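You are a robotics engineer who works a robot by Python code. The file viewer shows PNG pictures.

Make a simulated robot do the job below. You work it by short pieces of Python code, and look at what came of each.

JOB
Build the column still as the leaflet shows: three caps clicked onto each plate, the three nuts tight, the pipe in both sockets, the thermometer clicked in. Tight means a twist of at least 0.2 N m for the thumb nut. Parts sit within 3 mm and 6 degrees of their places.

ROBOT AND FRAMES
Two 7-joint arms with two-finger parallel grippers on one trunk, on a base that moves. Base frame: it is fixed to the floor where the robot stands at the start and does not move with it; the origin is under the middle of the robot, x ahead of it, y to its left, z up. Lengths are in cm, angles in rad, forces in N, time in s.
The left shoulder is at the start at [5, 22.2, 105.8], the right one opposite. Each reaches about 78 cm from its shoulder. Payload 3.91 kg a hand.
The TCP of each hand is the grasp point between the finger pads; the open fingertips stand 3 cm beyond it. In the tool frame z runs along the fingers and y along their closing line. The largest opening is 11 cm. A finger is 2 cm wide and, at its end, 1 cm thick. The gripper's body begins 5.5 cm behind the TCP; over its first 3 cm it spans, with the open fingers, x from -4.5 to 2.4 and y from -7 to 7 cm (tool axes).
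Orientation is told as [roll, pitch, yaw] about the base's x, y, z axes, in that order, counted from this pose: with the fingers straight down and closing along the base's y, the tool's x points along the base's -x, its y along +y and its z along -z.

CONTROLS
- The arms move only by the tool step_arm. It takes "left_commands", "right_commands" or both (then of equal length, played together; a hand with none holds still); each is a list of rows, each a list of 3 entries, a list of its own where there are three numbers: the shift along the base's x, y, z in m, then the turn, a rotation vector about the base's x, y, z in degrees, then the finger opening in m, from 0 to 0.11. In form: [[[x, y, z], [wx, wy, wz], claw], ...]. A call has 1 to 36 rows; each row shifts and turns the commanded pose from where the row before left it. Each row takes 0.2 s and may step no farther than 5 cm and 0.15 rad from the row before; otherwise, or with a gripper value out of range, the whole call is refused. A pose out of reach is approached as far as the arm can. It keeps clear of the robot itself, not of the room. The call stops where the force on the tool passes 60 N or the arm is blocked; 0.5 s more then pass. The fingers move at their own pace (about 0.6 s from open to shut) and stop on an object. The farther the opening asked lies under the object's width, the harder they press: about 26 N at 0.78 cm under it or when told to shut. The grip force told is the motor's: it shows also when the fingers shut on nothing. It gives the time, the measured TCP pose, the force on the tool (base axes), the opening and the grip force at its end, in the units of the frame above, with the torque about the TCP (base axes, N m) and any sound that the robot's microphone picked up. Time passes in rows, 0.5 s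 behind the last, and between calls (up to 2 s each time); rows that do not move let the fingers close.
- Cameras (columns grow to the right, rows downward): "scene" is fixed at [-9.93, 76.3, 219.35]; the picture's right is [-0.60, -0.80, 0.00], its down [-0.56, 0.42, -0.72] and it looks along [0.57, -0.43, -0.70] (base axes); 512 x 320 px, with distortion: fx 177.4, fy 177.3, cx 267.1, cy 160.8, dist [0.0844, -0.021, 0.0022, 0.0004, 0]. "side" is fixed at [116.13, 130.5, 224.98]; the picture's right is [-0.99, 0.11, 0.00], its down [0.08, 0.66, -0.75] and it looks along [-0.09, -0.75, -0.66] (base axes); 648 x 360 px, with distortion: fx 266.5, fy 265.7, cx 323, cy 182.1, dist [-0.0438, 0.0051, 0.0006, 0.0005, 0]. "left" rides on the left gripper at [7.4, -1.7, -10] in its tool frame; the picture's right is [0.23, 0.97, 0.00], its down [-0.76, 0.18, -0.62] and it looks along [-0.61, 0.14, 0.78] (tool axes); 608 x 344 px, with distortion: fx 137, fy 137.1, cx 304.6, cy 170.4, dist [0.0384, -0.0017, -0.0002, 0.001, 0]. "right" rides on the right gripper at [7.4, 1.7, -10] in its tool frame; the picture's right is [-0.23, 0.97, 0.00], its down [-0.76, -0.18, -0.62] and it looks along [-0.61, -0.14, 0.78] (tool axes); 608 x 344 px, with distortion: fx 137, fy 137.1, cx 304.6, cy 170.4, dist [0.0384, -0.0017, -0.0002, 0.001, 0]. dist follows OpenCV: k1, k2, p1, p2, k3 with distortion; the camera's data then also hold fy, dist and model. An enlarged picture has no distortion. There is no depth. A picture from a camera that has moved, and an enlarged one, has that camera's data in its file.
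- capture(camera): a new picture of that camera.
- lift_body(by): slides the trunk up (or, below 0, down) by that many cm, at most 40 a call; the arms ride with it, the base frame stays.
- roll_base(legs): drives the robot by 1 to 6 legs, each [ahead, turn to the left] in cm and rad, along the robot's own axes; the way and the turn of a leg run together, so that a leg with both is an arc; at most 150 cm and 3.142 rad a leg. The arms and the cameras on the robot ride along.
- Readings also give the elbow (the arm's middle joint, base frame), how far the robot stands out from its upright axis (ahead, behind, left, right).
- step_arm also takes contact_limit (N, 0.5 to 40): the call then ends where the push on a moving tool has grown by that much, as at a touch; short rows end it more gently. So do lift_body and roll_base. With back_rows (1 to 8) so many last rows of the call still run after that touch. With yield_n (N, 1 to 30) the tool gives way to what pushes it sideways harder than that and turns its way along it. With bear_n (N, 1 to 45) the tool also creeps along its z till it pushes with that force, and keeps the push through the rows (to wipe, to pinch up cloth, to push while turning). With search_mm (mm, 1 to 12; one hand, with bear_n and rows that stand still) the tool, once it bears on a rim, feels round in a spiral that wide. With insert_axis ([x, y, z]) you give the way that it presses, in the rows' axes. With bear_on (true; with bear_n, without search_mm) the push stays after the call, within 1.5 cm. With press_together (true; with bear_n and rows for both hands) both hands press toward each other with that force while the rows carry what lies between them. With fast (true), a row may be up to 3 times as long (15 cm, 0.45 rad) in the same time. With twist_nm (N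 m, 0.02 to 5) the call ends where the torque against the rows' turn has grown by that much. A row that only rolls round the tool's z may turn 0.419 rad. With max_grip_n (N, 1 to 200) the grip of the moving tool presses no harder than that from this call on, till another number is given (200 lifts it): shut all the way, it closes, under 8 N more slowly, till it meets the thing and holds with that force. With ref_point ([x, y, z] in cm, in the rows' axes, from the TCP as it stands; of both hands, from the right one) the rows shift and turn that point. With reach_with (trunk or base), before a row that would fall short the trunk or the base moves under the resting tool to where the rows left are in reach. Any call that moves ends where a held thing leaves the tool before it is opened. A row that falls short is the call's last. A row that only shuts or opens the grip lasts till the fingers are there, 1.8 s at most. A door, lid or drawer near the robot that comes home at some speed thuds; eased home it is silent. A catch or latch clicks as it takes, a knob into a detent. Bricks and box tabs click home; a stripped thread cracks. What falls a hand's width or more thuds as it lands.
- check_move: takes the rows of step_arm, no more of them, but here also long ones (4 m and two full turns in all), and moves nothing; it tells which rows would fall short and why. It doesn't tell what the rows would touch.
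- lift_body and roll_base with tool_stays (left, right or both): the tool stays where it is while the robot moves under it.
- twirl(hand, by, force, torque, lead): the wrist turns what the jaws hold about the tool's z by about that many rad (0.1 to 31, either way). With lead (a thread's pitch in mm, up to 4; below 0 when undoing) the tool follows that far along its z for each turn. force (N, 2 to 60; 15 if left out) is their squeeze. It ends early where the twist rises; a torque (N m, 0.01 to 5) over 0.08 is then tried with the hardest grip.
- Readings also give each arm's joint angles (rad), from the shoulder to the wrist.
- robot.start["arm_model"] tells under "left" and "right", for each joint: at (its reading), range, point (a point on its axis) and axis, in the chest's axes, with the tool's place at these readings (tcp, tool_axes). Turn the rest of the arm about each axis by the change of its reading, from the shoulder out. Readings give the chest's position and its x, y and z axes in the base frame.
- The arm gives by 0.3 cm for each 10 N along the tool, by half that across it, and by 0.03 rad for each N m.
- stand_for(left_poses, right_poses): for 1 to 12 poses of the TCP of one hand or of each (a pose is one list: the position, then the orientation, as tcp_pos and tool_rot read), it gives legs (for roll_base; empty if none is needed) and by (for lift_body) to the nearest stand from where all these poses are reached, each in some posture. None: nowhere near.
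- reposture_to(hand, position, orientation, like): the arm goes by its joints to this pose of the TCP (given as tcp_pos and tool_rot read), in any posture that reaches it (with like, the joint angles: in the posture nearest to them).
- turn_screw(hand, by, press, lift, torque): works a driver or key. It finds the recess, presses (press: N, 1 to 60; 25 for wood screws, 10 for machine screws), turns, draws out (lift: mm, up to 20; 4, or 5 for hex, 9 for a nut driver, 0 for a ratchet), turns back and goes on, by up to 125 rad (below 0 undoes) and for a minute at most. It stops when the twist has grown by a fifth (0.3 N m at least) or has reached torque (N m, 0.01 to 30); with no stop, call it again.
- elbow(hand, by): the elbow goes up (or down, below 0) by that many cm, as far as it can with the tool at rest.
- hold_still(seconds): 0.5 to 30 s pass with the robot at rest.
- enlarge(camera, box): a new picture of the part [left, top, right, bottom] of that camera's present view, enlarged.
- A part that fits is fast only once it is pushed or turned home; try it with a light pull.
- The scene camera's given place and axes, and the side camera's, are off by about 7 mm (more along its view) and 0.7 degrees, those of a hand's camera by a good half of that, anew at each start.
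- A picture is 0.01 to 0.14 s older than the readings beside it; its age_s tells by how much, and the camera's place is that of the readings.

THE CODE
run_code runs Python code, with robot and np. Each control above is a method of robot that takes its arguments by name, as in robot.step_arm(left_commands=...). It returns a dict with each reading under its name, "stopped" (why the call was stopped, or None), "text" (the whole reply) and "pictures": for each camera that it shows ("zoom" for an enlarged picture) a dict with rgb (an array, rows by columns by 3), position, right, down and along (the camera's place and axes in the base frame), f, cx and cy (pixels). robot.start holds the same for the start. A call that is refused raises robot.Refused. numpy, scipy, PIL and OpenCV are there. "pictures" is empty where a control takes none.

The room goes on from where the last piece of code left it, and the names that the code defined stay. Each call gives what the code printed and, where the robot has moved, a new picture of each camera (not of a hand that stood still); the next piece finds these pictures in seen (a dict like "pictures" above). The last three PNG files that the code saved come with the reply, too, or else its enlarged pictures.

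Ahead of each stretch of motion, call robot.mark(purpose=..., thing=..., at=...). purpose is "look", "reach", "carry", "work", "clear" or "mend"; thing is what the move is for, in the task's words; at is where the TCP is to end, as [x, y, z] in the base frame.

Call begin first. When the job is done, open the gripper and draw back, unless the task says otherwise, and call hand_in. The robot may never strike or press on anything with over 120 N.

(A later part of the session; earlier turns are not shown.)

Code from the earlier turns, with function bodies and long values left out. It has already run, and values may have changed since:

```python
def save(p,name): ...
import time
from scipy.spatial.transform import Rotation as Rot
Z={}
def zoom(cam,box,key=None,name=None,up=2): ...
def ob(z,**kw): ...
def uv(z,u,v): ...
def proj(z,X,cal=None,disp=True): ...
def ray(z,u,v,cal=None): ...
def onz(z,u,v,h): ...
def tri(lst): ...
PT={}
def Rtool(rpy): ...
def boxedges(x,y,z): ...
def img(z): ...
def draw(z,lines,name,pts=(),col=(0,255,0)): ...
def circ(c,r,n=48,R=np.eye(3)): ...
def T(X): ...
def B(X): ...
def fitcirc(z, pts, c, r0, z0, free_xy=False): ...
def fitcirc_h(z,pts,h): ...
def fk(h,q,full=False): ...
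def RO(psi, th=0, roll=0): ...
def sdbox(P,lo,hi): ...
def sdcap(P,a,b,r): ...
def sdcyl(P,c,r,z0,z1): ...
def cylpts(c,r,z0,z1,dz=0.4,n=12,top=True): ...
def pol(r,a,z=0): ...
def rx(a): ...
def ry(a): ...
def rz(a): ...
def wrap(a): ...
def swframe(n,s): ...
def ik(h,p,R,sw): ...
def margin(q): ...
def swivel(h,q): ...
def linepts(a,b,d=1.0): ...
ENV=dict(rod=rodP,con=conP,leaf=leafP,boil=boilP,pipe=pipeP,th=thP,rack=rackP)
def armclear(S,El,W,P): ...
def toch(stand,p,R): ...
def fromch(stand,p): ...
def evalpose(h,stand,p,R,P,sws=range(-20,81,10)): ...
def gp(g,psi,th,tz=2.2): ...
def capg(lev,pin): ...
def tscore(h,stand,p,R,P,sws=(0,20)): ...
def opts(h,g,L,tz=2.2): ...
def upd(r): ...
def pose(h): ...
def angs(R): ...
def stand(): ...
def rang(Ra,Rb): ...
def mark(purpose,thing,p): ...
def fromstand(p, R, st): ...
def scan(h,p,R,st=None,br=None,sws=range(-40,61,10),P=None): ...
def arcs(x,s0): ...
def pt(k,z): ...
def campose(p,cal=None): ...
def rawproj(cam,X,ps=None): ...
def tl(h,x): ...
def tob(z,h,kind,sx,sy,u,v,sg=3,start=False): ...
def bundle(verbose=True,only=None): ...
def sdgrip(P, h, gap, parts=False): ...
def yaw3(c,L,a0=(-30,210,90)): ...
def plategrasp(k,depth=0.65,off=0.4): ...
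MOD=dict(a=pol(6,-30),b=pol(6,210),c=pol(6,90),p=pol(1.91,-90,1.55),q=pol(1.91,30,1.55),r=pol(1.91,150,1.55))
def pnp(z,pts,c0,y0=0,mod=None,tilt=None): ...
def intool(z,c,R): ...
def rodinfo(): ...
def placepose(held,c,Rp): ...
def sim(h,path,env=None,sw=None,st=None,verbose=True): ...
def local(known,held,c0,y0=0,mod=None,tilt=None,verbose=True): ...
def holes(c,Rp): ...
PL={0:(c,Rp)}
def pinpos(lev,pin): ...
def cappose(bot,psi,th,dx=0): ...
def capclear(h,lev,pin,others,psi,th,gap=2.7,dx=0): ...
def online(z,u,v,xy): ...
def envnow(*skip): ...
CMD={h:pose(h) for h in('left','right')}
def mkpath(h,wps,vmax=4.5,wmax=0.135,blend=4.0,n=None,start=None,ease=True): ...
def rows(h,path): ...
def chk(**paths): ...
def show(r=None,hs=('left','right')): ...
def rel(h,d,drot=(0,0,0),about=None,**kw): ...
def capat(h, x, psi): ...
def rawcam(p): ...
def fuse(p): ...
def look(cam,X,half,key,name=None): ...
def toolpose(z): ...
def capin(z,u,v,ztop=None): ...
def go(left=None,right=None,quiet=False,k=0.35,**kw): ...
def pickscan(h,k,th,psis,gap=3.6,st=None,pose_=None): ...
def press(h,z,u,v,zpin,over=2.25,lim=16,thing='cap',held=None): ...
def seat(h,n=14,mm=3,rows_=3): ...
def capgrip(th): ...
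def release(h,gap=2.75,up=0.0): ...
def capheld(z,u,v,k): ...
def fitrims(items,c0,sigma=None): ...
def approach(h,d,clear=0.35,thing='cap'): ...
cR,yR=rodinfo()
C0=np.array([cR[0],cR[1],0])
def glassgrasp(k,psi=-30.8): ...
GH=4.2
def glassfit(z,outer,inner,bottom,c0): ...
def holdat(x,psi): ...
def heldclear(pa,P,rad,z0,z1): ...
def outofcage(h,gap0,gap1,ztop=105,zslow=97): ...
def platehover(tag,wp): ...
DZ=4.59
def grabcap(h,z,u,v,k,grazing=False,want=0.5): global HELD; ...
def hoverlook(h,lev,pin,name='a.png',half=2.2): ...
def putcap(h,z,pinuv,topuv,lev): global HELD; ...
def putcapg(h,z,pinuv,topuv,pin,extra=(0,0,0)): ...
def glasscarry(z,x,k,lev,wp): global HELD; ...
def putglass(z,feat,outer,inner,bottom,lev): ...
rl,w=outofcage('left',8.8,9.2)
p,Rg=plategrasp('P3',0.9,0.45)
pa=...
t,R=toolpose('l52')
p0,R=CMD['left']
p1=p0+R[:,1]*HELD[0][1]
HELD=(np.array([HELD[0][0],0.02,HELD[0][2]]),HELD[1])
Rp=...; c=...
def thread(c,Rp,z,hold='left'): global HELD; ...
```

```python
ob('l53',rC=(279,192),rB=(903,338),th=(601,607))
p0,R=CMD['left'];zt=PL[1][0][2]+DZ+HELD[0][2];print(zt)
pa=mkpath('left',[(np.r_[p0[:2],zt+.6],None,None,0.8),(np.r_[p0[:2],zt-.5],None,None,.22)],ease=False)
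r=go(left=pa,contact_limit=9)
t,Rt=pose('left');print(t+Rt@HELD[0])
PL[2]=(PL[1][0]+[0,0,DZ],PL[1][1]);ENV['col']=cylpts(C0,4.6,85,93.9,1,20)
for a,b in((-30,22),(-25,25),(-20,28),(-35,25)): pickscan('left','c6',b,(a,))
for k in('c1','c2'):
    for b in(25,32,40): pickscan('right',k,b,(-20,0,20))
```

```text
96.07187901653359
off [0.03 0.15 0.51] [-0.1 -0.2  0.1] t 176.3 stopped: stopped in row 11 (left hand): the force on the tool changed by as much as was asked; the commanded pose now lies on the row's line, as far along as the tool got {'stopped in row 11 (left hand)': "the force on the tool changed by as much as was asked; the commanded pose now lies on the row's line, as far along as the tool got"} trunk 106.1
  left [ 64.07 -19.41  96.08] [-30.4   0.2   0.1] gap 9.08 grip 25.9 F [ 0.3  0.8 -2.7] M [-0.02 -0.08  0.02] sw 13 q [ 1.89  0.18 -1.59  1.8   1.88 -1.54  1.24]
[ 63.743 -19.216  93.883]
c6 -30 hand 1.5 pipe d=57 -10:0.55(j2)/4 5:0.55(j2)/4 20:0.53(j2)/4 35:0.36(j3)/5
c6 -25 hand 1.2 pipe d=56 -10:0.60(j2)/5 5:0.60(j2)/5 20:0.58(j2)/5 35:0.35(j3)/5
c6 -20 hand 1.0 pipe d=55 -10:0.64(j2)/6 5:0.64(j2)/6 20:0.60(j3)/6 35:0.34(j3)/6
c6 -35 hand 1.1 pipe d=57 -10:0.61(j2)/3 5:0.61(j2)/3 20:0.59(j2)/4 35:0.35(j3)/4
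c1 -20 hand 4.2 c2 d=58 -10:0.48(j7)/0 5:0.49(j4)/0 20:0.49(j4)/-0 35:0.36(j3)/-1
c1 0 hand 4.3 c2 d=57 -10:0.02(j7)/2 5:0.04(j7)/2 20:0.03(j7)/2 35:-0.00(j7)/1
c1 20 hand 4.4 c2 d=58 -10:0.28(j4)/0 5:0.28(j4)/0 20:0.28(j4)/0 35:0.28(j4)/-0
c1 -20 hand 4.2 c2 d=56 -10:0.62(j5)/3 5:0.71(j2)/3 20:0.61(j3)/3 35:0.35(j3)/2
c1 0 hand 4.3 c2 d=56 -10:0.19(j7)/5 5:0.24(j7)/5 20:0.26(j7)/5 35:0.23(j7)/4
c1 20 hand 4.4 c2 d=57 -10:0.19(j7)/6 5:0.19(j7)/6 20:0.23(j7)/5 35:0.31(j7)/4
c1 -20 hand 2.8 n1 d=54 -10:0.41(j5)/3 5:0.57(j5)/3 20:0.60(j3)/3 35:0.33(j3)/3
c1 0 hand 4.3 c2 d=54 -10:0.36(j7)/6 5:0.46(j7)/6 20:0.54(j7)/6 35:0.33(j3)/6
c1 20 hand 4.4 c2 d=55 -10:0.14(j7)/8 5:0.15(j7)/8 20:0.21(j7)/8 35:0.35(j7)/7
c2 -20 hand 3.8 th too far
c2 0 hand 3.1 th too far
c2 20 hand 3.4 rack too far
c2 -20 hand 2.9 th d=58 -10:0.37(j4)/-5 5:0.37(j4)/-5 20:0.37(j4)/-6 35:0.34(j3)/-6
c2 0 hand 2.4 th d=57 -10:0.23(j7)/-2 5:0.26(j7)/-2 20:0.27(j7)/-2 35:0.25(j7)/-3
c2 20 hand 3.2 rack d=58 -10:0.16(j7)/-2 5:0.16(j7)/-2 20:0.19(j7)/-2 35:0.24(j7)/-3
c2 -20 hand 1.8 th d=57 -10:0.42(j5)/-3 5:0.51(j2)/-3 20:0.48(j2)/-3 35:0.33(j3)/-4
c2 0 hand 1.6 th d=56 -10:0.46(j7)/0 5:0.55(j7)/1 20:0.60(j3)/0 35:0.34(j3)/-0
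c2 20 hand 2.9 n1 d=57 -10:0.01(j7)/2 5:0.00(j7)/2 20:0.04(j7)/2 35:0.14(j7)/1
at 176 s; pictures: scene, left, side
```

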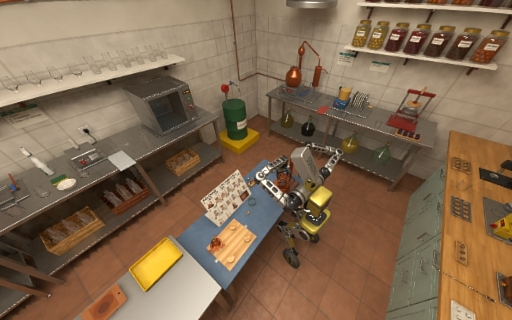

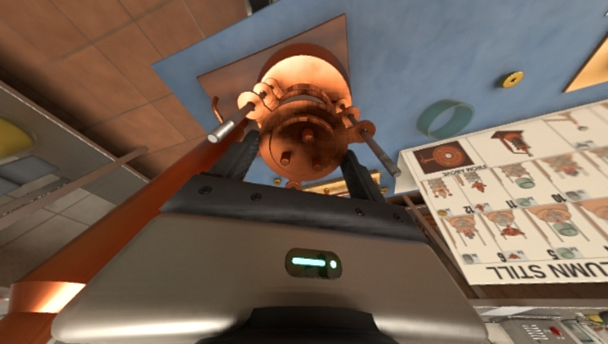

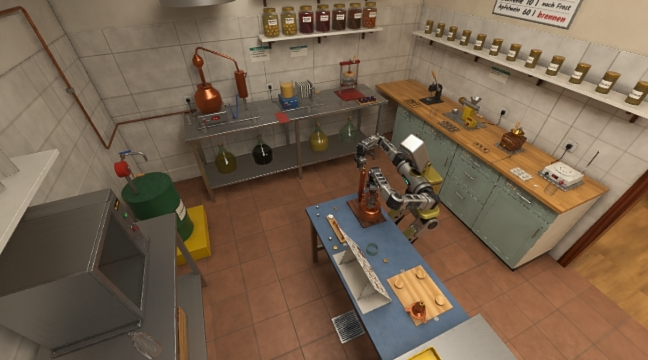

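```python
def tsc(h,st,p,R,P,br,sws=(-5,15)):
    pc,Rc=toch(st,p,R);s=1 if h=='left' else -1;Sh=np.array([5,22.22*s,0]);d=np.linalg.norm(pc-19*Rc[:,2]-Sh)
    if d>56.5: return 56.5-d
    best=[]
    for sw in sws:
        sols,El,W=ik(h,pc,Rc,sw);m=max(margin(x) for x in sols if np.sign(x[5])==br)
        best.append(min(m*25,armclear(fromch(st,Sh),fromch(st,El),fromch(st,W),P)+0.5))
    return min(max(best) if min(best)>-2 else min(best)+2,(57-d)*2)
Ps=np.vstack([np.vstack([linepts(pt(k,85),pt(k,100.3),2.5) for k in('rA','rB','rC')]),cylpts(PT['cond'],2.2,76,106,4,6),ENV['leaf'][::13],cylpts(C0,4.6,85,94,4,8,False)])
BR=dict(left=-1,right=1)
e_all=envnow()
def handclear(h,p,R,gap,skip=()): return min(sdgrip((P-p)@R,h,gap).min() for k,P in e_all.items() if k not in skip)
TILTS=(-40,-30,-20,0,20,30,40)
PICK={};PUT={}
for h in BR:
    for th in TILTS:
        for k in('c1','c2','c6'):
            PICK[h,k,th]=[(a,)+o for a in range(-180,180,20) for o in[cappose(pt(k,71.83),a,th)] if handclear(h,*o,3.5,(k,))>1.2 and (th==0 or np.cos(np.radians(a))*np.sign(th)>-0.2)]
        for pin,oth in(('S',''),('F',''),('N',''),('S','F'),('S','N'),('F','S'),('F','N'),('N','S'),('N','F'),('S','FN'),('F','SN'),('N','SF')):
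            L=[]
            for a in range(-180,180,30):
                x,y=capclear(h,2,pin,oth,a,th)
                if x>0.35 and y[0]>1.0: L.append((a,)+cappose(pinpos(2,pin)-[0,0,1.2],a,th))
            PUT[h,pin,oth,th]=L
import itertools
def planstand(st):
    pk={key:max([(tsc(key[0],st,p,R,Ps,BR[key[0]]),a) for a,p,R in L] or[(-9,0)]) for key,L in PICK.items()}
    memo={}
    def put(key):
        if key not in memo: memo[key]=max([(min(tsc(key[0],st,p+[0,0,dz],R,Ps,BR[key[0]]) for dz in(0,9)),a) for a,p,R in PUT[key]] or[(-9,0)])
        return memo[key]
    opt={}
    for k in('c1','c2','c6'):
        for pin,oth in set((x[1],x[2]) for x in PUT):
            c=[(min(pk[h,k,th][0],put((h,pin,oth,th))[0]),h,th,pk[h,k,th][1],put((h,pin,oth,th))[1]) for h in BR for th in TILTS if pk[h,k,th][0]>0]
            opt[k,pin,oth]=max(c) if c else(-9,)
    best=None
    for ks in itertools.permutations(('c1','c2','c6')):
        for ps in itertools.permutations('SFN'):
            L=[(k,p,opt[k,p,''.join(x for x in 'SFN' if x in ps[:i])]) for i,(k,p) in enumerate(zip(ks,ps))];s=min(l[2][0] for l in L)
            if best is None or s>best[0]: best=(s,L)
    return best
s0=stand();t0=time.time();res=[]
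for l,t in[(l,t) for l in(2,5,8) for t in(-16,-8,0,8,16)]:
    hh=np.radians(s0[2]+t/2);st=(s0[0]+l*np.cos(hh),s0[1]+l*np.sin(hh),s0[2]+t,106)
    b=planstand(st);H=max(tsc('left',st,*gp(pt('H',80),a,th,1),Ps,-1) for a,th in((30,30),(50,30),(0,20)))
    print(l,t,np.round(st[:3],1),'%.1f'%b[0],'H %.1f'%H,[(k,p)+tuple(o[1:]) for k,p,o in b[1]])
    if time.time()-t0>100: break
```

```text
2 -16 [ 33.  -11.7 -24.7] -9.0 H 9.7 [('c1', 'S'), ('c2', 'F', 'left', 40, -40, -150), ('c6', 'N', 'left', 20, 0, 150)]
2 -8 [ 33.  -11.6 -16.7] -9.0 H 14.6 [('c1', 'S', 'right', 40, 0, 0), ('c2', 'F'), ('c6', 'N', 'left', 20, 0, -30)]
2 0 [ 33.  -11.5  -8.7] 1.3 H 19.0 [('c1', 'F', 'right', 30, 0, 60), ('c2', 'N', 'right', 30, 0, 150), ('c6', 'S', 'left', 20, -20, -90)]
2 8 [ 33.  -11.3  -0.7] -9.0 H 17.1 [('c1', 'S', 'right', 20, 0, 150), ('c2', 'F', 'right', 30, 0, 60), ('c6', 'N')]
2 16 [ 33.1 -11.2   7.3] -9.0 H 14.1 [('c1', 'S', 'right', 20, 0, 150), ('c2', 'F', 'right', 20, 0, 60), ('c6', 'N')]
5 -16 [ 35.8 -12.6 -24.7] 2.3 H 7.8 [('c1', 'F', 'left', 40, -40, -150), ('c2', 'S', 'left', 30, -40, -120), ('c6', 'N', 'left', 20, 60, 150)]
5 -8 [ 35.9 -12.3 -16.7] 2.6 H 12.5 [('c1', 'N', 'right', 30, 0, 150), ('c2', 'F', 'left', 40, -40, -150), ('c6', 'S', 'left', 20, 0, -90)]
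5 0 [ 36.  -11.9  -8.7] 5.0 H 17.8 [('c1', 'F', 'right', 20, 0, 150), ('c2', 'N', 'right', -30, -160, 0), ('c6', 'S', 'left', 20, 0, -90)]
5 8 [ 36.  -11.6  -0.7] 1.9 H 20.3 [('c1', 'S', 'right', 20, 0, 150), ('c2', 'F', 'right', 20, 40, 60), ('c6', 'N', 'left', 20, -20, -30)]
5 16 [ 36.1 -11.2   7.3] -9.0 H 17.9 [('c1', 'S', 'right', 20, 0, 150), ('c2', 'F', 'right', -20, -160, 30), ('c6', 'N')]
8 -16 [ 38.7 -13.5 -24.7] 7.1 H 6.7 [('c2', 'N', 'left', 30, -40, -180), ('c6', 'S', 'left', 20, 80, 150), ('c1', 'F', 'left', 40, -40, -150)]
8 -8 [ 38.9 -12.9 -16.7] 5.6 H 10.5 [('c1', 'S', 'right', 20, 0, 150), ('c2', 'F', 'left', 40, -40, -150), ('c6', 'N', 'left', 20, 40, 150)]
8 0 [ 39.  -12.4  -8.7] 5.8 H 15.5 [('c1', 'F', 'right', 20, 0, 150), ('c2', 'N', 'right', 30, 40, -180), ('c6', 'S', 'left', 20, 0, -90)]
8 8 [ 39.  -11.8  -0.7] 5.5 H 21.0 [('c1', 'S', 'right', 20, 0, 150), ('c2', 'N', 'right', 30, 20, 150), ('c6', 'F', 'left', 20, 0, -150)]
8 16 [ 39.1 -11.2   7.3] 1.2 H 21.5 [('c1', 'S', 'right', 20, 0, 150), ('c2', 'F', 'right', 20, 20, -150), ('c6', 'N', 'left', 20, -20, -30)]
at 176 s; pictures: none, as the robot has not moved
```

```python
for l,t in((6,0),(7,4)):
    hh=np.radians(s0[2]+t/2);st=(s0[0]+l*np.cos(hh),s0[1]+l*np.sin(hh),s0[2]+t,106);print('STAND',np.round(st,1))
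    for (h,k,th),L in PICK.items():
        o=[(a,round(float(s),1)) for a,p,R in L for s in[tsc(h,st,p,R,Ps,BR[h])] if s>2.5]
        if o: print(' pick',h,k,th,o)
    for h,ths in(('right',(-30,-20,20,30)),('left',(20,))):
      for th in ths:
        print(' put',h,th,end=': ')
        for pin,oth in(('S',''),('F',''),('N',''),('S','F'),('S','N'),('F','S'),('F','N'),('N','S'),('N','F'),('S','FN'),('F','SN'),('N','SF')):
            o=[a for a,p,R in PUT[h,pin,oth,th] if min(tsc(h,st,p+[0,0,dz],R,Ps,BR[h]) for dz in(0,9))>2.5]
            if o: print(pin+'|'+oth,o,end=' ')
        print()
```

```text
STAND [ 37.  -12.1  -8.7 106. ]
 pick left c6 -20 [(-140, 2.5)]
 pick left c6 20 [(-40, 3.9), (-20, 6.1), (0, 7.9), (40, 2.5)]
 pick right c1 -40 [(-180, 10.3), (-160, 12.3), (-140, 8.0), (140, 5.8), (160, 8.0)]
 pick right c2 -40 [(-180, 6.2), (-160, 8.2), (-140, 6.9)]
 pick right c1 -30 [(-180, 10.0), (-160, 10.5), (-140, 6.1), (140, 5.9), (160, 8.4)]
 pick right c2 -30 [(-180, 5.3), (-160, 6.2), (-140, 4.2), (160, 3.1)]
 pick right c1 -20 [(-180, 7.7), (-160, 6.3), (-140, 3.0), (140, 4.6), (160, 6.5)]
 pick right c2 -20 [(-160, 2.9)]
 pick right c1 20 [(-40, 4.6), (-20, 6.5), (0, 7.3), (40, 3.0)]
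 pick right c1 30 [(-40, 5.9), (-20, 8.4), (0, 10.0), (40, 6.1)]
 pick right c2 30 [(-20, 3.1), (0, 5.3), (40, 4.2)]
 pick right c1 40 [(-40, 5.8), (-20, 8.0), (0, 10.3), (40, 8.0)]
 pick right c2 40 [(-20, 4.2), (0, 6.2), (20, 7.0), (40, 6.9)]
 put right -30: N| [-60, 0] N|S [-60] N|F [0] 
 put right -20: S| [-90, -30] F| [-180, -150, -120, -30] N| [-60, -30, 0] S|F [-90] S|N [-90, -30] F|S [-150, -120] F|N [-180, -150, -30] N|S [-60, -30] N|F [-30, 0] S|FN [-90] F|SN [-150] N|SF [-30] 
 put right 20: S| [150] F| [0, 30, 60, 150] N| [-180, 120, 150] S|N [150] F|S [30, 60] F|N [0, 30, 150] N|S [120, 150] N|F [-180, 150] F|SN [30] N|SF [150] 
 put right 30: N| [-180, 150] N|S [150] N|F [-180, 150] N|SF [150] 
 put left 20: S| [-120, -90, -60, 150] F| [-150, -90, 150] N| [-180, -90, -30, 150] S|F [-120, -90] S|N [-90, -60, 150] F|S [-150, -90] F|N [-150, 150] N|S [-90, -30, 150] N|F [-180, -30, 150] S|FN [-90] F|SN [-150] N|SF [-30, 150] 
STAND [ 38.  -12.   -4.7 106. ]
 pick left c6 20 [(-40, 4.0), (-20, 6.1), (0, 7.9)]
 pick right c1 -40 [(-180, 10.5), (-160, 11.6), (-140, 11.0), (-120, 4.1), (120, 3.0), (140, 6.5), (160, 8.2)]
 pick right c2 -40 [(-180, 7.1), (-160, 8.3), (-140, 8.1), (-120, 3.8)]
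 pick right c1 -30 [(-180, 9.6), (-160, 10.1), (-140, 9.6), (-120, 4.2), (120, 3.4), (140, 6.1), (160, 8.2)]
 pick right c2 -30 [(-180, 5.6), (-160, 6.5), (-140, 6.2), (-120, 3.0), (160, 3.7)]
 pick right c1 -20 [(-180, 7.8), (-160, 8.1), (-140, 7.7), (-120, 3.4), (120, 3.3), (140, 5.3), (160, 6.9)]
 pick right c2 -20 [(-180, 3.5), (-160, 4.1), (-140, 3.7)]
 pick right c1 20 [(-60, 3.3), (-40, 5.3), (-20, 6.9), (0, 7.8), (40, 7.7), (60, 3.4)]
 pick right c2 20 [(0, 3.5), (40, 3.7)]
 pick right c1 30 [(-60, 3.4), (-40, 6.1), (-20, 8.2), (0, 9.6), (40, 9.4), (60, 4.2)]
 pick right c2 30 [(-20, 3.7), (0, 5.6), (20, 5.1), (40, 5.8), (60, 3.0)]
 pick right c1 40 [(-40, 6.5), (-20, 8.2), (0, 10.5), (20, 3.9), (40, 11.0), (60, 4.1)]
 pick right c2 40 [(-20, 4.7), (0, 7.1), (20, 7.5), (40, 7.4), (60, 3.8)]
 put right -30: N| [-60, 0] N|S [-60] N|F [0] 
 put right -20: S| [-90, -30] F| [-180, -120, -30] N| [-60, -30, 0] S|F [-90] S|N [-90, -30] F|S [-120] F|N [-180, -30] N|S [-60, -30] N|F [-30, 0] S|FN [-90] N|SF [-30] 
 put right 20: S| [150] F| [0, 60, 150] N| [-180, 120, 150] S|N [150] F|S [60] F|N [0, 150] N|S [120, 150] N|F [-180, 150] N|SF [150] 
 put right 30: N| [-180, 150] N|S [150] N|F [-180, 150] N|SF [150] 
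 put left 20: S| [-120, -90, -60, 150] F| [-150, -90, 150] N| [-180, -90, -30, 150] S|F [-120, -90] S|N [-90, -60, 150] F|S [-150, -90] F|N [-150, 150] N|S [-90, -30, 150] N|F [-180, -30, 150] S|FN [-90] F|SN [-150] N|SF [-30, 150]
at 176 s; pictures: none, as the robot has not moved
```

```python
hh=np.radians(s0[2]);ST2=(s0[0]+6.5*np.cos(hh),s0[1]+6.5*np.sin(hh),s0[2],106);print(ST2)
Pk=np.vstack([ENV['rod'],ENV['con'],ENV['col'],ENV['leaf']])
for h,pin,oth,a,th in[('right','N','S',-30,-25),('right','N','S',-45,-25),('right','N','',-15,-25),('right','S','N',-30,-25),('right','S','N',-90,-20),('right','F','SN',-150,-25),('right','F','SN',-150,-22),('right','F','S',-125,-25),('right','F','N',-175,-25),('right','F','N',-30,-25),('left','S','FN',-90,20),('left','N','SF',-30,20),('left','S','',30,20),('left','S','',-60,20)]:
    x,y=capclear(h,2,pin,oth,a,th);print(h,pin,oth,a,th,'caps %.1f hand %.1f %s'%(x,*y),end=' ');scan(h,*cappose(pinpos(2,pin)-[0,0,1.2],a,th),ST2,sws=(-10,0,10,20,30,40),P=Pk)
pickscan('right','c2',-25,(-170,-160,-150),st=ST2);pickscan('right','c1',-25,(-170,-160,-150),st=ST2);pickscan('left','c6',20,(-20,-10,0,10),st=ST2);pickscan('left','c6',16,(-20,-10,0),st=ST2)
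```

```text
(np.float64(37.481311449046764), np.float64(-12.13603898909022), np.float64(-8.660060469749936), 106)
right N S -30 -25 caps 0.4 hand 1.3 side d=34 -10:0.35(j6)/-0 0:0.47(j6)/1 10:0.48(j4)/3 20:0.48(j4)/4 30:0.48(j4)/5 40:0.48(j4)/7
right N S -45 -25 caps 0.7 hand 1.3 side d=32 -10:0.40(j4)/-0 0:0.40(j4)/1 10:0.40(j4)/3 20:0.40(j4)/4 30:0.40(j4)/5 40:0.40(j4)/6
right N  -15 -25 caps 0.8 hand 1.3 side d=36 -10:0.25(j6)/-0 0:0.37(j6)/1 10:0.48(j6)/3 20:0.55(j4)/5 30:0.55(j4)/6 40:0.52(j3)/7
right S N -30 -25 caps 0.5 hand 1.2 fing d=35 -10:0.30(j6)/1 0:0.43(j6)/2 10:0.50(j4)/3 20:0.50(j4)/4 30:0.50(j4)/5 40:0.41(j3)/6
right S N -90 -20 caps 0.6 hand 2.0 fing d=27 -10:0.20(j4)/1 0:0.20(j4)/2 10:0.20(j4)/3 20:0.20(j4)/4 30:0.20(j4)/4 40:0.20(j4)/5
right F SN -150 -25 caps 0.4 hand 1.3 side d=24 -10:0.07(j4)/-1 0:0.07(j4)/1 10:0.07(j4)/3 20:0.07(j4)/5 30:0.07(j4)/7 40:0.07(j4)/8
right F SN -150 -22 caps 0.5 hand 1.7 side d=25 -10:0.11(j4)/-1 0:0.11(j4)/1 10:0.11(j4)/3 20:0.11(j4)/5 30:0.11(j4)/7 40:0.11(j4)/8
right F S -125 -25 caps 0.5 hand 1.8 side d=25 -10:0.11(j4)/-0 0:0.11(j4)/2 10:0.11(j4)/3 20:0.11(j4)/4 30:0.11(j4)/5 40:0.11(j4)/6
right F N -175 -25 caps 0.6 hand 1.6 side d=25 -10:0.03(j6)/-3 0:0.12(j4)/0 10:0.12(j4)/3 20:0.12(j4)/5 30:0.12(j4)/7 40:0.12(j4)/9
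right F N -30 -25 caps 0.5 hand 1.2 fing d=37 -10:0.31(j6)/1 0:0.43(j6)/2 10:0.54(j6)/4 20:0.61(j4)/5 30:0.61(j4)/6 40:0.46(j3)/7
left S FN -90 20 caps 0.5 hand 2.1 fing d=31 -10:0.34(j4)/10 0:0.34(j4)/11 10:0.34(j4)/11 20:0.34(j4)/11 30:0.34(j4)/11 40:0.34(j4)/11
left N SF -30 20 caps 0.5 hand 2.0 fing d=28 -10:0.05(j6)/9 0:0.21(j4)/11 10:0.21(j4)/12 20:0.21(j4)/13 30:0.21(j4)/13 40:0.21(j4)/13
left S  30 20 caps 0.5 hand 1.7 fing d=37 -10:-0.18(j6)/7 0:-0.03(j6)/8 10:0.11(j6)/8 20:0.25(j6)/8 30:0.31(j2)/8 40:0.30(j2)/8
left S  -60 20 caps 0.4 hand 1.9 fing d=30 -10:0.29(j6)/9 0:0.29(j4)/10 10:0.29(j4)/11 20:0.29(j4)/12 30:0.29(j4)/12 40:0.29(j4)/12
c2 -170 hand 3.3 th d=53 -10:0.76(j2)/4 5:0.76(j2)/4 20:0.59(j3)/3 35:0.33(j3)/2
c2 -160 hand 3.4 rack d=54 -10:0.77(j2)/4 5:0.77(j2)/4 20:0.60(j3)/4 35:0.33(j3)/2
c2 -150 hand 3.5 rack d=54 -10:0.76(j2)/4 5:0.77(j2)/4 20:0.60(j3)/4 35:0.34(j3)/2
c1 -170 hand 4.3 c2 d=51 -10:0.89(j5)/9 5:0.90(j3)/9 20:0.59(j3)/8 35:0.30(j3)/7
c1 -160 hand 4.4 c2 d=52 -10:0.98(j2)/9 5:0.91(j3)/9 20:0.60(j3)/8 35:0.31(j3)/7
c1 -150 hand 4.7 c2 d=53 -10:0.97(j2)/9 5:0.91(j3)/9 20:0.61(j3)/8 35:0.32(j3)/7
c6 -20 hand 2.0 pipe d=51 -10:0.77(j2)/4 5:0.77(j2)/5 20:0.58(j3)/5 35:0.32(j3)/5
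c6 -10 hand 2.2 pipe d=52 -10:0.75(j2)/5 5:0.74(j2)/5 20:0.58(j3)/6 35:0.33(j3)/6
c6 0 hand 1.4 pipe d=52 -10:0.71(j2)/6 5:0.71(j2)/6 20:0.58(j3)/7 35:0.33(j3)/7
c6 10 hand 0.9 pipe d=52 -10:0.67(j2)/7 5:0.67(j2)/7 20:0.58(j3)/7 35:0.33(j3)/8
c6 -20 hand 2.4 pipe d=53 -10:0.73(j2)/4 5:0.73(j2)/4 20:0.59(j3)/5 35:0.33(j3)/5
c6 -10 hand 2.8 pipe d=53 -10:0.71(j2)/5 5:0.70(j2)/5 20:0.59(j3)/5 35:0.33(j3)/6
c6 0 hand 2.0 pipe d=53 -10:0.68(j2)/6 5:0.68(j2)/6 20:0.59(j3)/6 35:0.34(j3)/7
at 176 s; pictures: none, as the robot has not moved
```

```python
print('pelvis corners (robot frame at start)',[B(onz('s4',u,v,h)).round(1) for u,v in((683,480),(790,590)) for h in(70,76)])
cp=lambda k,a,th:cappose(pt(k,71.83),a,th)
pp=lambda pin,a,th,dz=0:cappose(pinpos(2,pin)-[0,0,1.2-dz],a,th)
TK=dict(c1=[cp('c1',a,35) for a in(-50,-40,-30)],c2=[cp('c2',a,25) for a in(-50,-40,-30,-20)],c6=[cp('c6',a,5) for a in(-20,0)],F=[pp('F',-150,35)],S=[pp('S',-120,25)],N=[pp('N',-30,5)],Nup=[pp('N',-30,5,7)],
 g2=[glassgrasp('g2')],gput=[(C0+[.4,0,99],RO(-31))],gup=[(C0+[.4,0,107],RO(-31))],H=[gp(pt('H',80),a,20,1) for a in(30,60)],n1=[gp(pt('n1',73),-30,0)],n2=[gp(pt('n2',73),0,0)],
 pipe=[gp((92.1,-12,78),-90,0)],th=[gp(pt('th',75.8),-30,0)])
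for l,t in((5,-16),(6,-14),(7,-14),(8,-16),(8,-12),(6,-20),(7,-20)):
    hh=np.radians(s0[2]+t/2);st=(s0[0]+l*np.cos(hh),s0[1]+l*np.sin(hh),s0[2]+t,106)
    sc={k:round(float(max(tsc('left',st,p,R,Ps,-1,(5,20)) for p,R in L)),1) for k,L in TK.items()}
    kn=np.array([fromch(st,np.array([16+5.5*np.cos(a),-16.8,0])) for a in np.linspace(0,3,6)]);pel=fromch(st,np.array([2,15,0]))
    print(l,t,np.round(st[:3],1),'knee-leg %.1f'%sdbox(kn*[1,1,0],(52,-44.5,-1),(56.5,-40,1)).min(),'pelvis u %.1f'%pel[0],{k:v for k,v in sc.items() if v<7})
for a in(-50,-40,-30,-20): print(a,[round(float(handclear('left',*cp(k,a,th),3.5,(k,))),1) for k,th in(('c1',35),('c2',25),('c2',20),('c6',5))])
print(capclear('left',2,'F','',-150,35),capclear('left',2,'S','F',-120,25),capclear('left',2,'S','F',-110,25),capclear('left',2,'N','SF',-30,5))
```

```text
pelvis corners (robot frame at start) [array([-1.8,  9.6, 70. ]), array([-2.2, 12.3, 76. ]), array([-16.3,   9.1,  70. ]), array([-16.1,  11.8,  76. ])]
5 -16 [ 35.8 -12.6 -24.7] knee-leg 4.8 pelvis u 43.9 {'c1': -0.4, 'c2': 1.5, 'c6': 4.7, 'S': 5.7, 'N': 5.2, 'n1': 4.3, 'th': 6.2}
6 -14 [ 36.8 -12.8 -22.7] knee-leg 3.9 pelvis u 44.5 {'c1': -0.4, 'c2': 1.7, 'c6': 4.6, 'S': 5.7, 'N': 5.3, 'n1': 4.3, 'th': 6.4}
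7 -14 [ 37.8 -13.  -22.7] knee-leg 3.3 pelvis u 45.4 {'c1': 1.9, 'c2': 3.5, 'c6': 4.3, 'S': 4.9, 'N': 4.8, 'g2': 6.6, 'n1': 6.0, 'n2': 6.9}
8 -16 [ 38.7 -13.5 -24.7] knee-leg 2.4 pelvis u 46.8 {'c1': 5.2, 'c2': 6.9, 'c6': 3.9, 'S': 3.4, 'N': 3.6, 'g2': 5.3, 'gput': 6.9, 'n2': 6.2}
8 -12 [ 38.8 -13.2 -20.7] knee-leg 3.5 pelvis u 46.0 {'c1': 1.9, 'c2': 3.6, 'c6': 4.2, 'S': 4.9, 'N': 4.9, 'g2': 6.2, 'n1': 5.9, 'n2': 6.5}
6 -20 [ 36.7 -13.1 -28.7] knee-leg 4.8 pelvis u 45.7 {'c1': 5.1, 'c2': 6.5, 'c6': 4.2, 'S': 3.4, 'N': 3.3, 'Nup': 6.8, 'g2': 6.1, 'gput': 6.7, 'n1': 6.9}
7 -20 [ 37.7 -13.4 -28.7] knee-leg 3.8 pelvis u 46.6 {'c1': 6.8, 'c6': 4.0, 'F': 6.8, 'S': 2.7, 'N': 2.8, 'Nup': 6.3, 'g2': 5.3, 'gput': 6.0, 'n2': 6.6}
-50 [3.5, 3.7, 4.4, 2.4]
-40 [3.6, 3.9, 4.3, 2.6]
-30 [3.9, 4.2, 4.4, 2.9]
-20 [4.3, 3.8, 4.3, 3.3]
(np.float64(1.1576448537564688), (np.float64(1.9531306864993634), 'fing')) (np.float64(0.4213176837977071), (np.float64(1.8982970908352406), 'fing')) (np.float64(0.7318426153503628), (np.float64(2.092395169449412), 'fing')) (np.float64(0.6824775410641759), (np.float64(1.99809440791909), 'fing'))
at 176 s; pictures: none, as the robot has not moved
```

```python
l,t=6,-20;s0=stand();hh=np.radians(s0[2]+t/2);ST2=(s0[0]+l*np.cos(hh),s0[1]+l*np.sin(hh),s0[2]+t,s0[3])
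p0,R=CMD['left'];mark('clear','third plate',p0+[0,0,10])
rl=release('left',9.9)
q,Q=fromstand((84,-25,103),RO(-42,18),ST2);print(q,angs(Q))
pa=rl+mkpath('left',[(p0+[0,0,3],R,9.9,1.6),(np.r_[p0[:2],105.5],R,8,3),(np.r_[p0[:2]+[10,5],105.5],RO(-27,7),4.5),(q,Q,3.6)],blend=3,start=rl[-1])
sim('left',pa,{k:v for k,v in envnow().items() if k!='col'})
if chk(left=pa):
    r=go(left=pa)
    mark('reach','cap',cp('c1',-40,35)[0])
    r=upd(robot.roll_base(legs=[[l,float(np.radians(t))]]));show(r);print(np.round(stand(),2));CMD={h:pose(h) for h in CMD}
    look('scene',C0+[0,0,93],7,'s17','b.png');print({k:proj('s17',PL[2][0]+PL[2][1]@MOD[k]).round().tolist() for k in MOD})
    look('side',C0+[0,0,93],7,'d17','c.png');print({k:proj('d17',PL[2][0]+PL[2][1]@MOD[k]).round().tolist() for k in MOD})
```

```text
[ 79.543  -6.197 103.   ] [-22.  18.  -0.]
left rows 13 unreachable 0; joint margin 0.31 [ 2.03  0.18 -1.48  1.66  2.03 -1.7   1.15] sw 13; arm clear 10.6 rod ; hand clear 1.6 rod
every row is in reach
off [ 0.01 -0.01  0.11] [ 0.   0.2 -0.2] t 179.6 stopped: None  trunk 106.3
  left [ 79.56  -6.21 103.11] [-22.2  17.8  -0.1] gap 3.55 grip 0.1 F [-0.6 -0.  -0.4] M [ 0.02 -0.02  0.  ] sw 4 q [ 1.95  0.65 -1.56  1.76  1.67 -1.55  0.9 ]
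t 183.5 stopped: stopped in leg 1: the robot was blocked (the scanner: something stands in the base's way); the commanded pose is now the measured one {'stops so far': 1, 'stopped in leg 1': "the robot was blocked (the scanner: something stands in the base's way); the commanded pose is now the measured one"} trunk 106.3
  left [ 82.65 -15.86 103.16] [-32.8  17.9  -0.1] gap 3.55 grip 0.1 F [-0.1  0.1  1. ] M [ 0.01  0.01 -0.01] sw 4 q [ 1.95  0.65 -1.56  1.76  1.67 -1.55  0.9 ]
  right [ 52.74 -55.13  95.8 ] [-14.2  -0.   -0.1] gap 4.02 grip 0.0 F [1.2 0.3 0. ] M [-0.01  0.   -0.01] sw -7 q [ 1.88  1.48 -1.57  2.18 -1.37  1.81 -2.51]
[ 34.14 -11.67 -19.23 106.31]
{'a': [422.0, 163.0], 'b': [719.0, 332.0], 'c': [390.0, 435.0], 'p': [552.0, 232.0], 'q': [448.0, 264.0], 'r': [544.0, 319.0]}
{'a': [306.0, 238.0], 'b': [584.0, 160.0], 'c': [583.0, 378.0], 'p': [468.0, 185.0], 'q': [466.0, 253.0], 'r': [556.0, 228.0]}
at 184 s; pictures: scene, right, left, side, b.png, c.png
```

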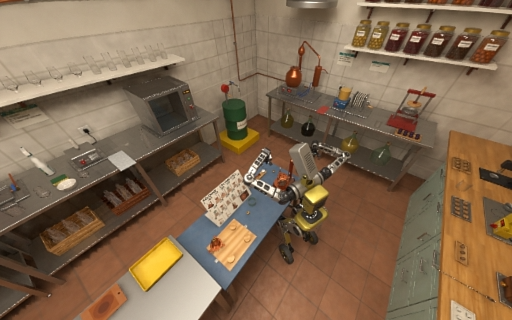

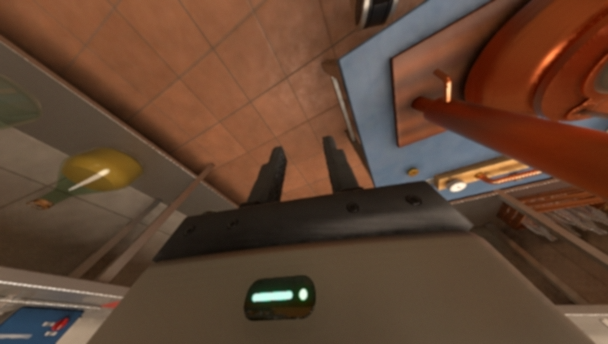

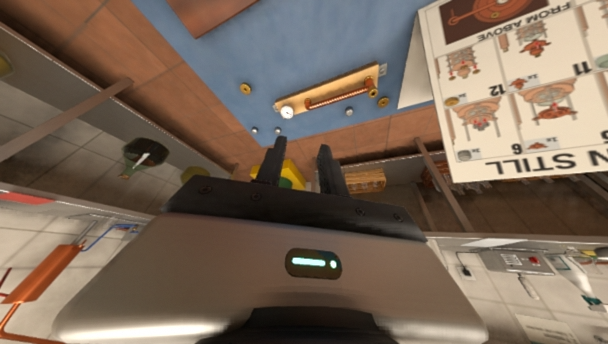

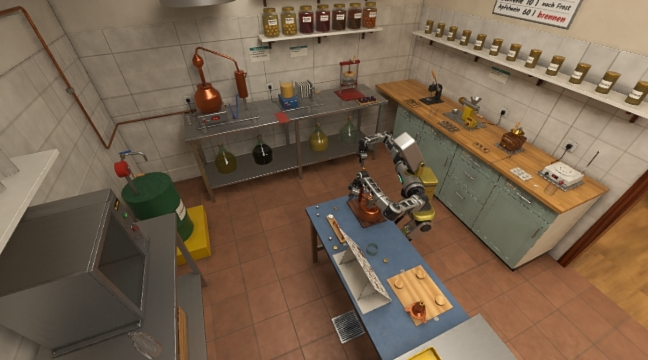

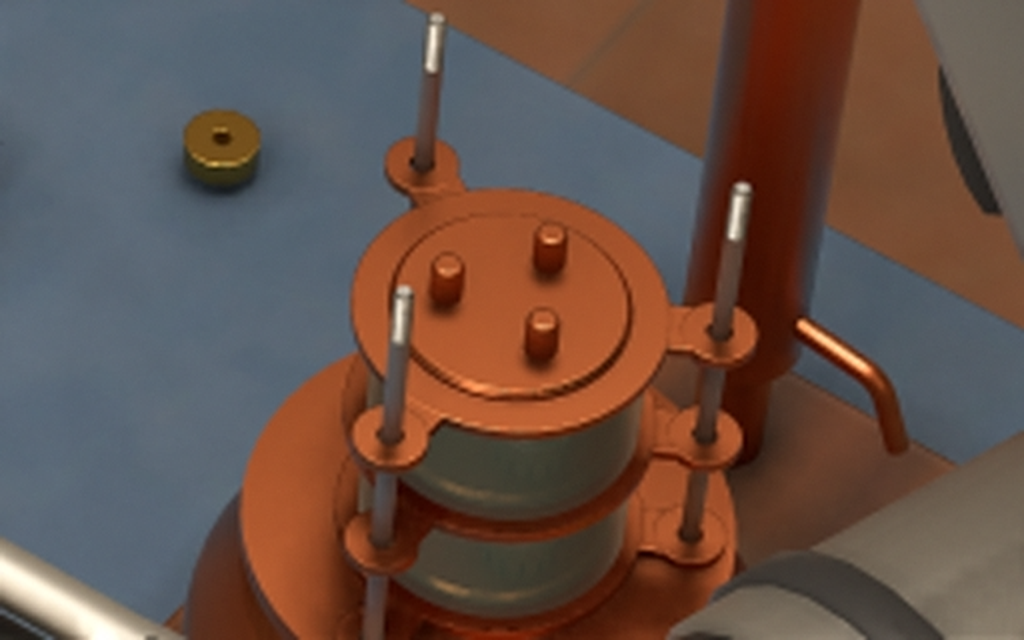

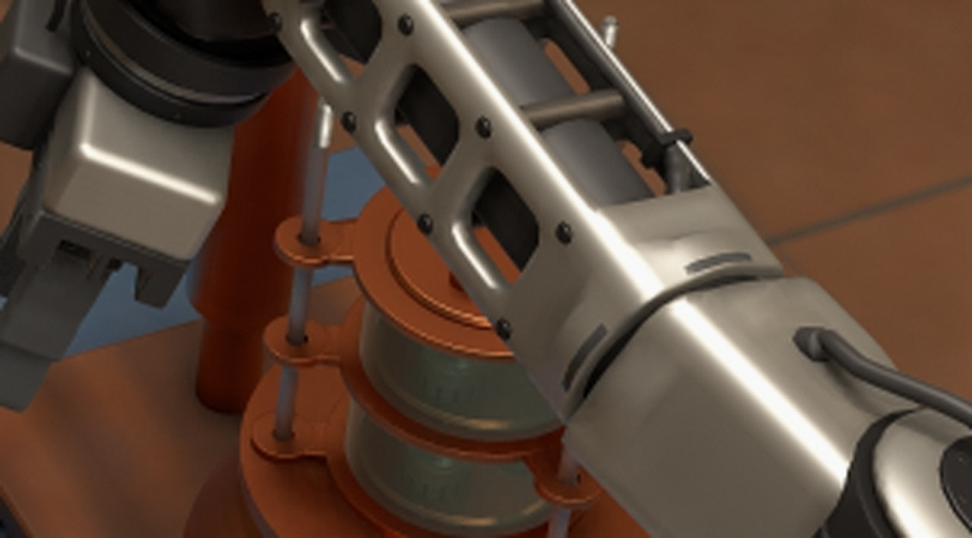

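```python
s0=stand();print('leg in robot frame',toch(s0,np.array([52,-40.,0]),np.eye(3))[0][:2])
for l,t in((0,-12),(0,-15),(0,-18),(0,-21),(1,-15)):
    hh=np.radians(s0[2]+t/2);st=(s0[0]+l*np.cos(hh),s0[1]+l*np.sin(hh),s0[2]+t,106)
    sc={k:round(float(max(tsc('left',st,p,R,Ps,-1,(5,20)) for p,R in L)),1) for k,L in TK.items()}
    print(l,t,np.round(st[:3],1),toch(st,np.array([52,-40.,0]),np.eye(3))[0][:2].round(1),{k:v for k,v in sc.items() if v<7})
```

```text
leg in robot frame [ 26.192 -20.871]
0 -12 [ 34.1 -11.7 -31.2] [ 30. -15.] {'c1': 1.6, 'c2': 2.9, 'c6': 4.7, 'S': 5.0, 'N': 4.5, 'n1': 5.7}
0 -15 [ 34.1 -11.7 -34.2] [ 30.7 -13.4] {'c1': 3.8, 'c2': 5.2, 'c6': 4.5, 'S': 4.0, 'N': 3.5, 'H': 6.7, 'n1': 6.3}
0 -18 [ 34.1 -11.7 -37.2] [ 31.4 -11.8] {'c1': 6.1, 'c6': 4.4, 'S': 2.9, 'N': 2.6, 'Nup': 6.1, 'g2': 6.5, 'gput': 6.0, 'H': 5.2, 'n1': 6.7, 'n2': 6.7}
0 -21 [ 34.1 -11.7 -40.2] [ 31.9 -10.1] {'c1': 6.9, 'c6': 4.3, 'F': 6.3, 'S': 1.9, 'N': 1.6, 'Nup': 5.3, 'g2': 6.0, 'gput': 4.9, 'H': 3.9, 'n1': 6.8, 'n2': 4.3}
1 -15 [ 35.  -12.1 -34.2] [ 29.7 -13.5] {'c1': 5.7, 'c6': 4.3, 'S': 3.1, 'N': 2.9, 'Nup': 6.4, 'g2': 6.3, 'gput': 6.3, 'H': 6.2, 'n1': 6.8}
at 184 s; pictures: none, as the robot has not moved
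```

```python
s0=stand();st=(s0[0],s0[1],s0[2]-16,s0[3])
pc,Rc=toch(s0,*CMD['left'])
for a in(0,8,16):
    sx=(s0[0],s0[1],s0[2]-a,s0[3]);sim('left',[(fromch(sx,pc),rz(np.radians(sx[2]))@Rc,3.6)],envnow(),st=sx)
mark('reach','cap',cp('c1',-40,35)[0])
r=upd(robot.roll_base(legs=[[0,float(np.radians(-16))]]));show(r);print(np.round(stand(),2));CMD={h:pose(h) for h in CMD}
look('left',[PT['c1'],PT['c2'],PT['n1'],PT['th']],2,'l54','a.png');print({k:proj('l54',PT[k]).round().tolist() for k in('c1','c2','n1','th')})
pickscan('left','c1',35,(-55,-45,-35))
```

```text
left rows 1 unreachable 0; joint margin 0.45 [ 1.95  0.64 -1.55  1.76  1.67 -1.55  0.9 ] sw 4; arm clear 20.0 rod ; hand clear 11.1 rod
left rows 1 unreachable 0; joint margin 0.45 [ 1.95  0.64 -1.55  1.76  1.67 -1.55  0.9 ] sw 4; arm clear 17.7 rod ; hand clear 9.7 rod
left rows 1 unreachable 0; joint margin 0.45 [ 1.95  0.64 -1.55  1.76  1.67 -1.55  0.9 ] sw 4; arm clear 14.2 rod ; hand clear 8.7 con
t 185.8 stopped: stopped in leg 1: the robot was blocked (the scanner: something stands in the base's way); the commanded pose is now the measured one {'stops so far': 2, 'stopped in leg 1': "the robot was blocked (the scanner: something stands in the base's way); the commanded pose is now the measured one"} trunk 106.3
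  left [ 82.52 -17.42 103.08] [-34.4  17.8  -0.1] gap 3.55 grip 0.1 F [ 0.4 -0.1  0.3] M [-0.01 -0.03  0.01] sw 4 q [ 1.95  0.65 -1.56  1.76  1.67 -1.55  0.9 ]
  right [ 51.39 -55.75  95.84] [-16.1  -0.1   0. ] gap 4.02 grip 0.0 F [-1.  -1.1 -0.5] M [-0.02 -0.04  0.01] sw -7 q [ 1.88  1.48 -1.57  2.18 -1.37  1.81 -2.51]
[ 34.14 -11.67 -21.   106.31]
{'c1': [325.0, 465.0], 'c2': [544.0, 462.0], 'n1': [250.0, 73.0], 'th': [640.0, 274.0]}
c1 -55 hand 3.4 c2 too far
c1 -45 hand 3.5 c2 too far
c1 -35 hand 3.7 c2 too far
at 186 s; pictures: scene, right, left, side, a.png
```

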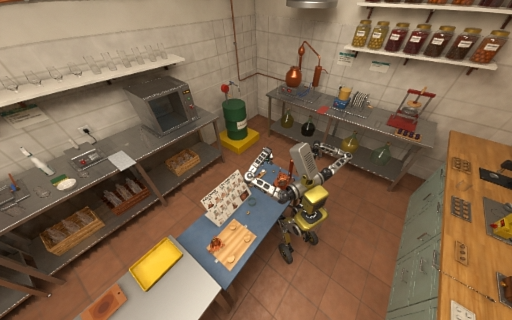

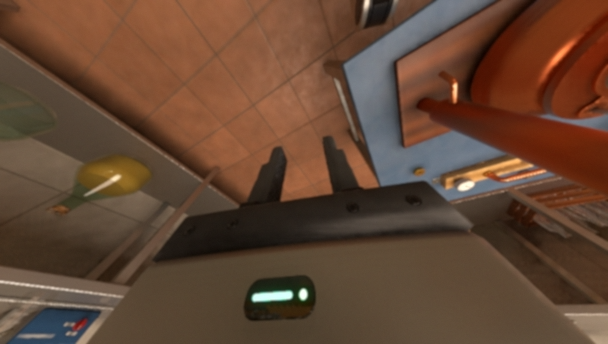

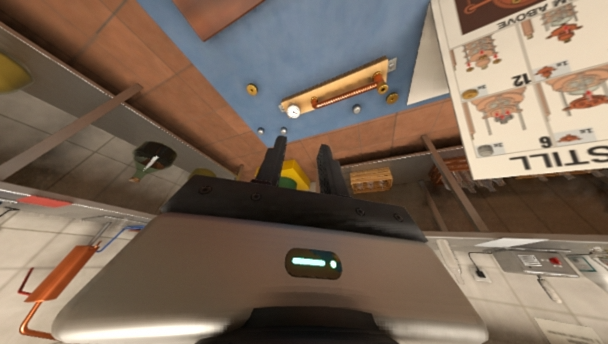

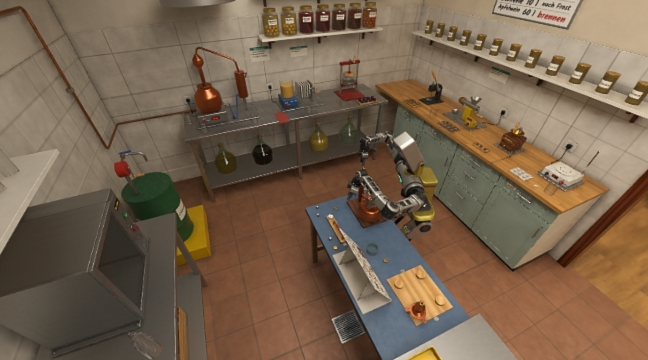

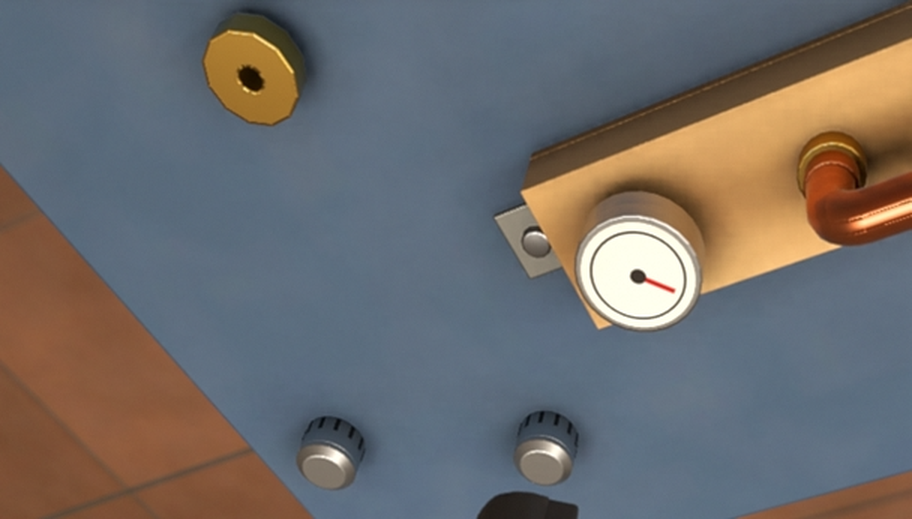

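```python
ob('l54',c1=(324,468),c2=(543,466),n1=(251,78),th=(638,276))
p=zoom('scene',[262,185,342,275],'s18',None,2);s0=stand()
edge=[np.array([[49.3,-46,z],[49.3,70,z]]) for z in(71.8,69.3)]+[np.array([[49.3,-46,0],[49.3,70,0]])]
draw('s18',[linepts(*e,5) for e in edge],'a.png',[fromch(s0[:3]+(0,),np.array(x,float)) for x in[(16,16.2,43),(-5,20.2,13.2),(-9.8,13,62),(-2,12,76)]])
p=zoom('right',[300,0,480,100],None,'b.png',1.5)
p=zoom('left',[0,0,260,130],None,'c.png',1.5)
```

```text
at 186 s; pictures: a.png, b.png, c.png
```

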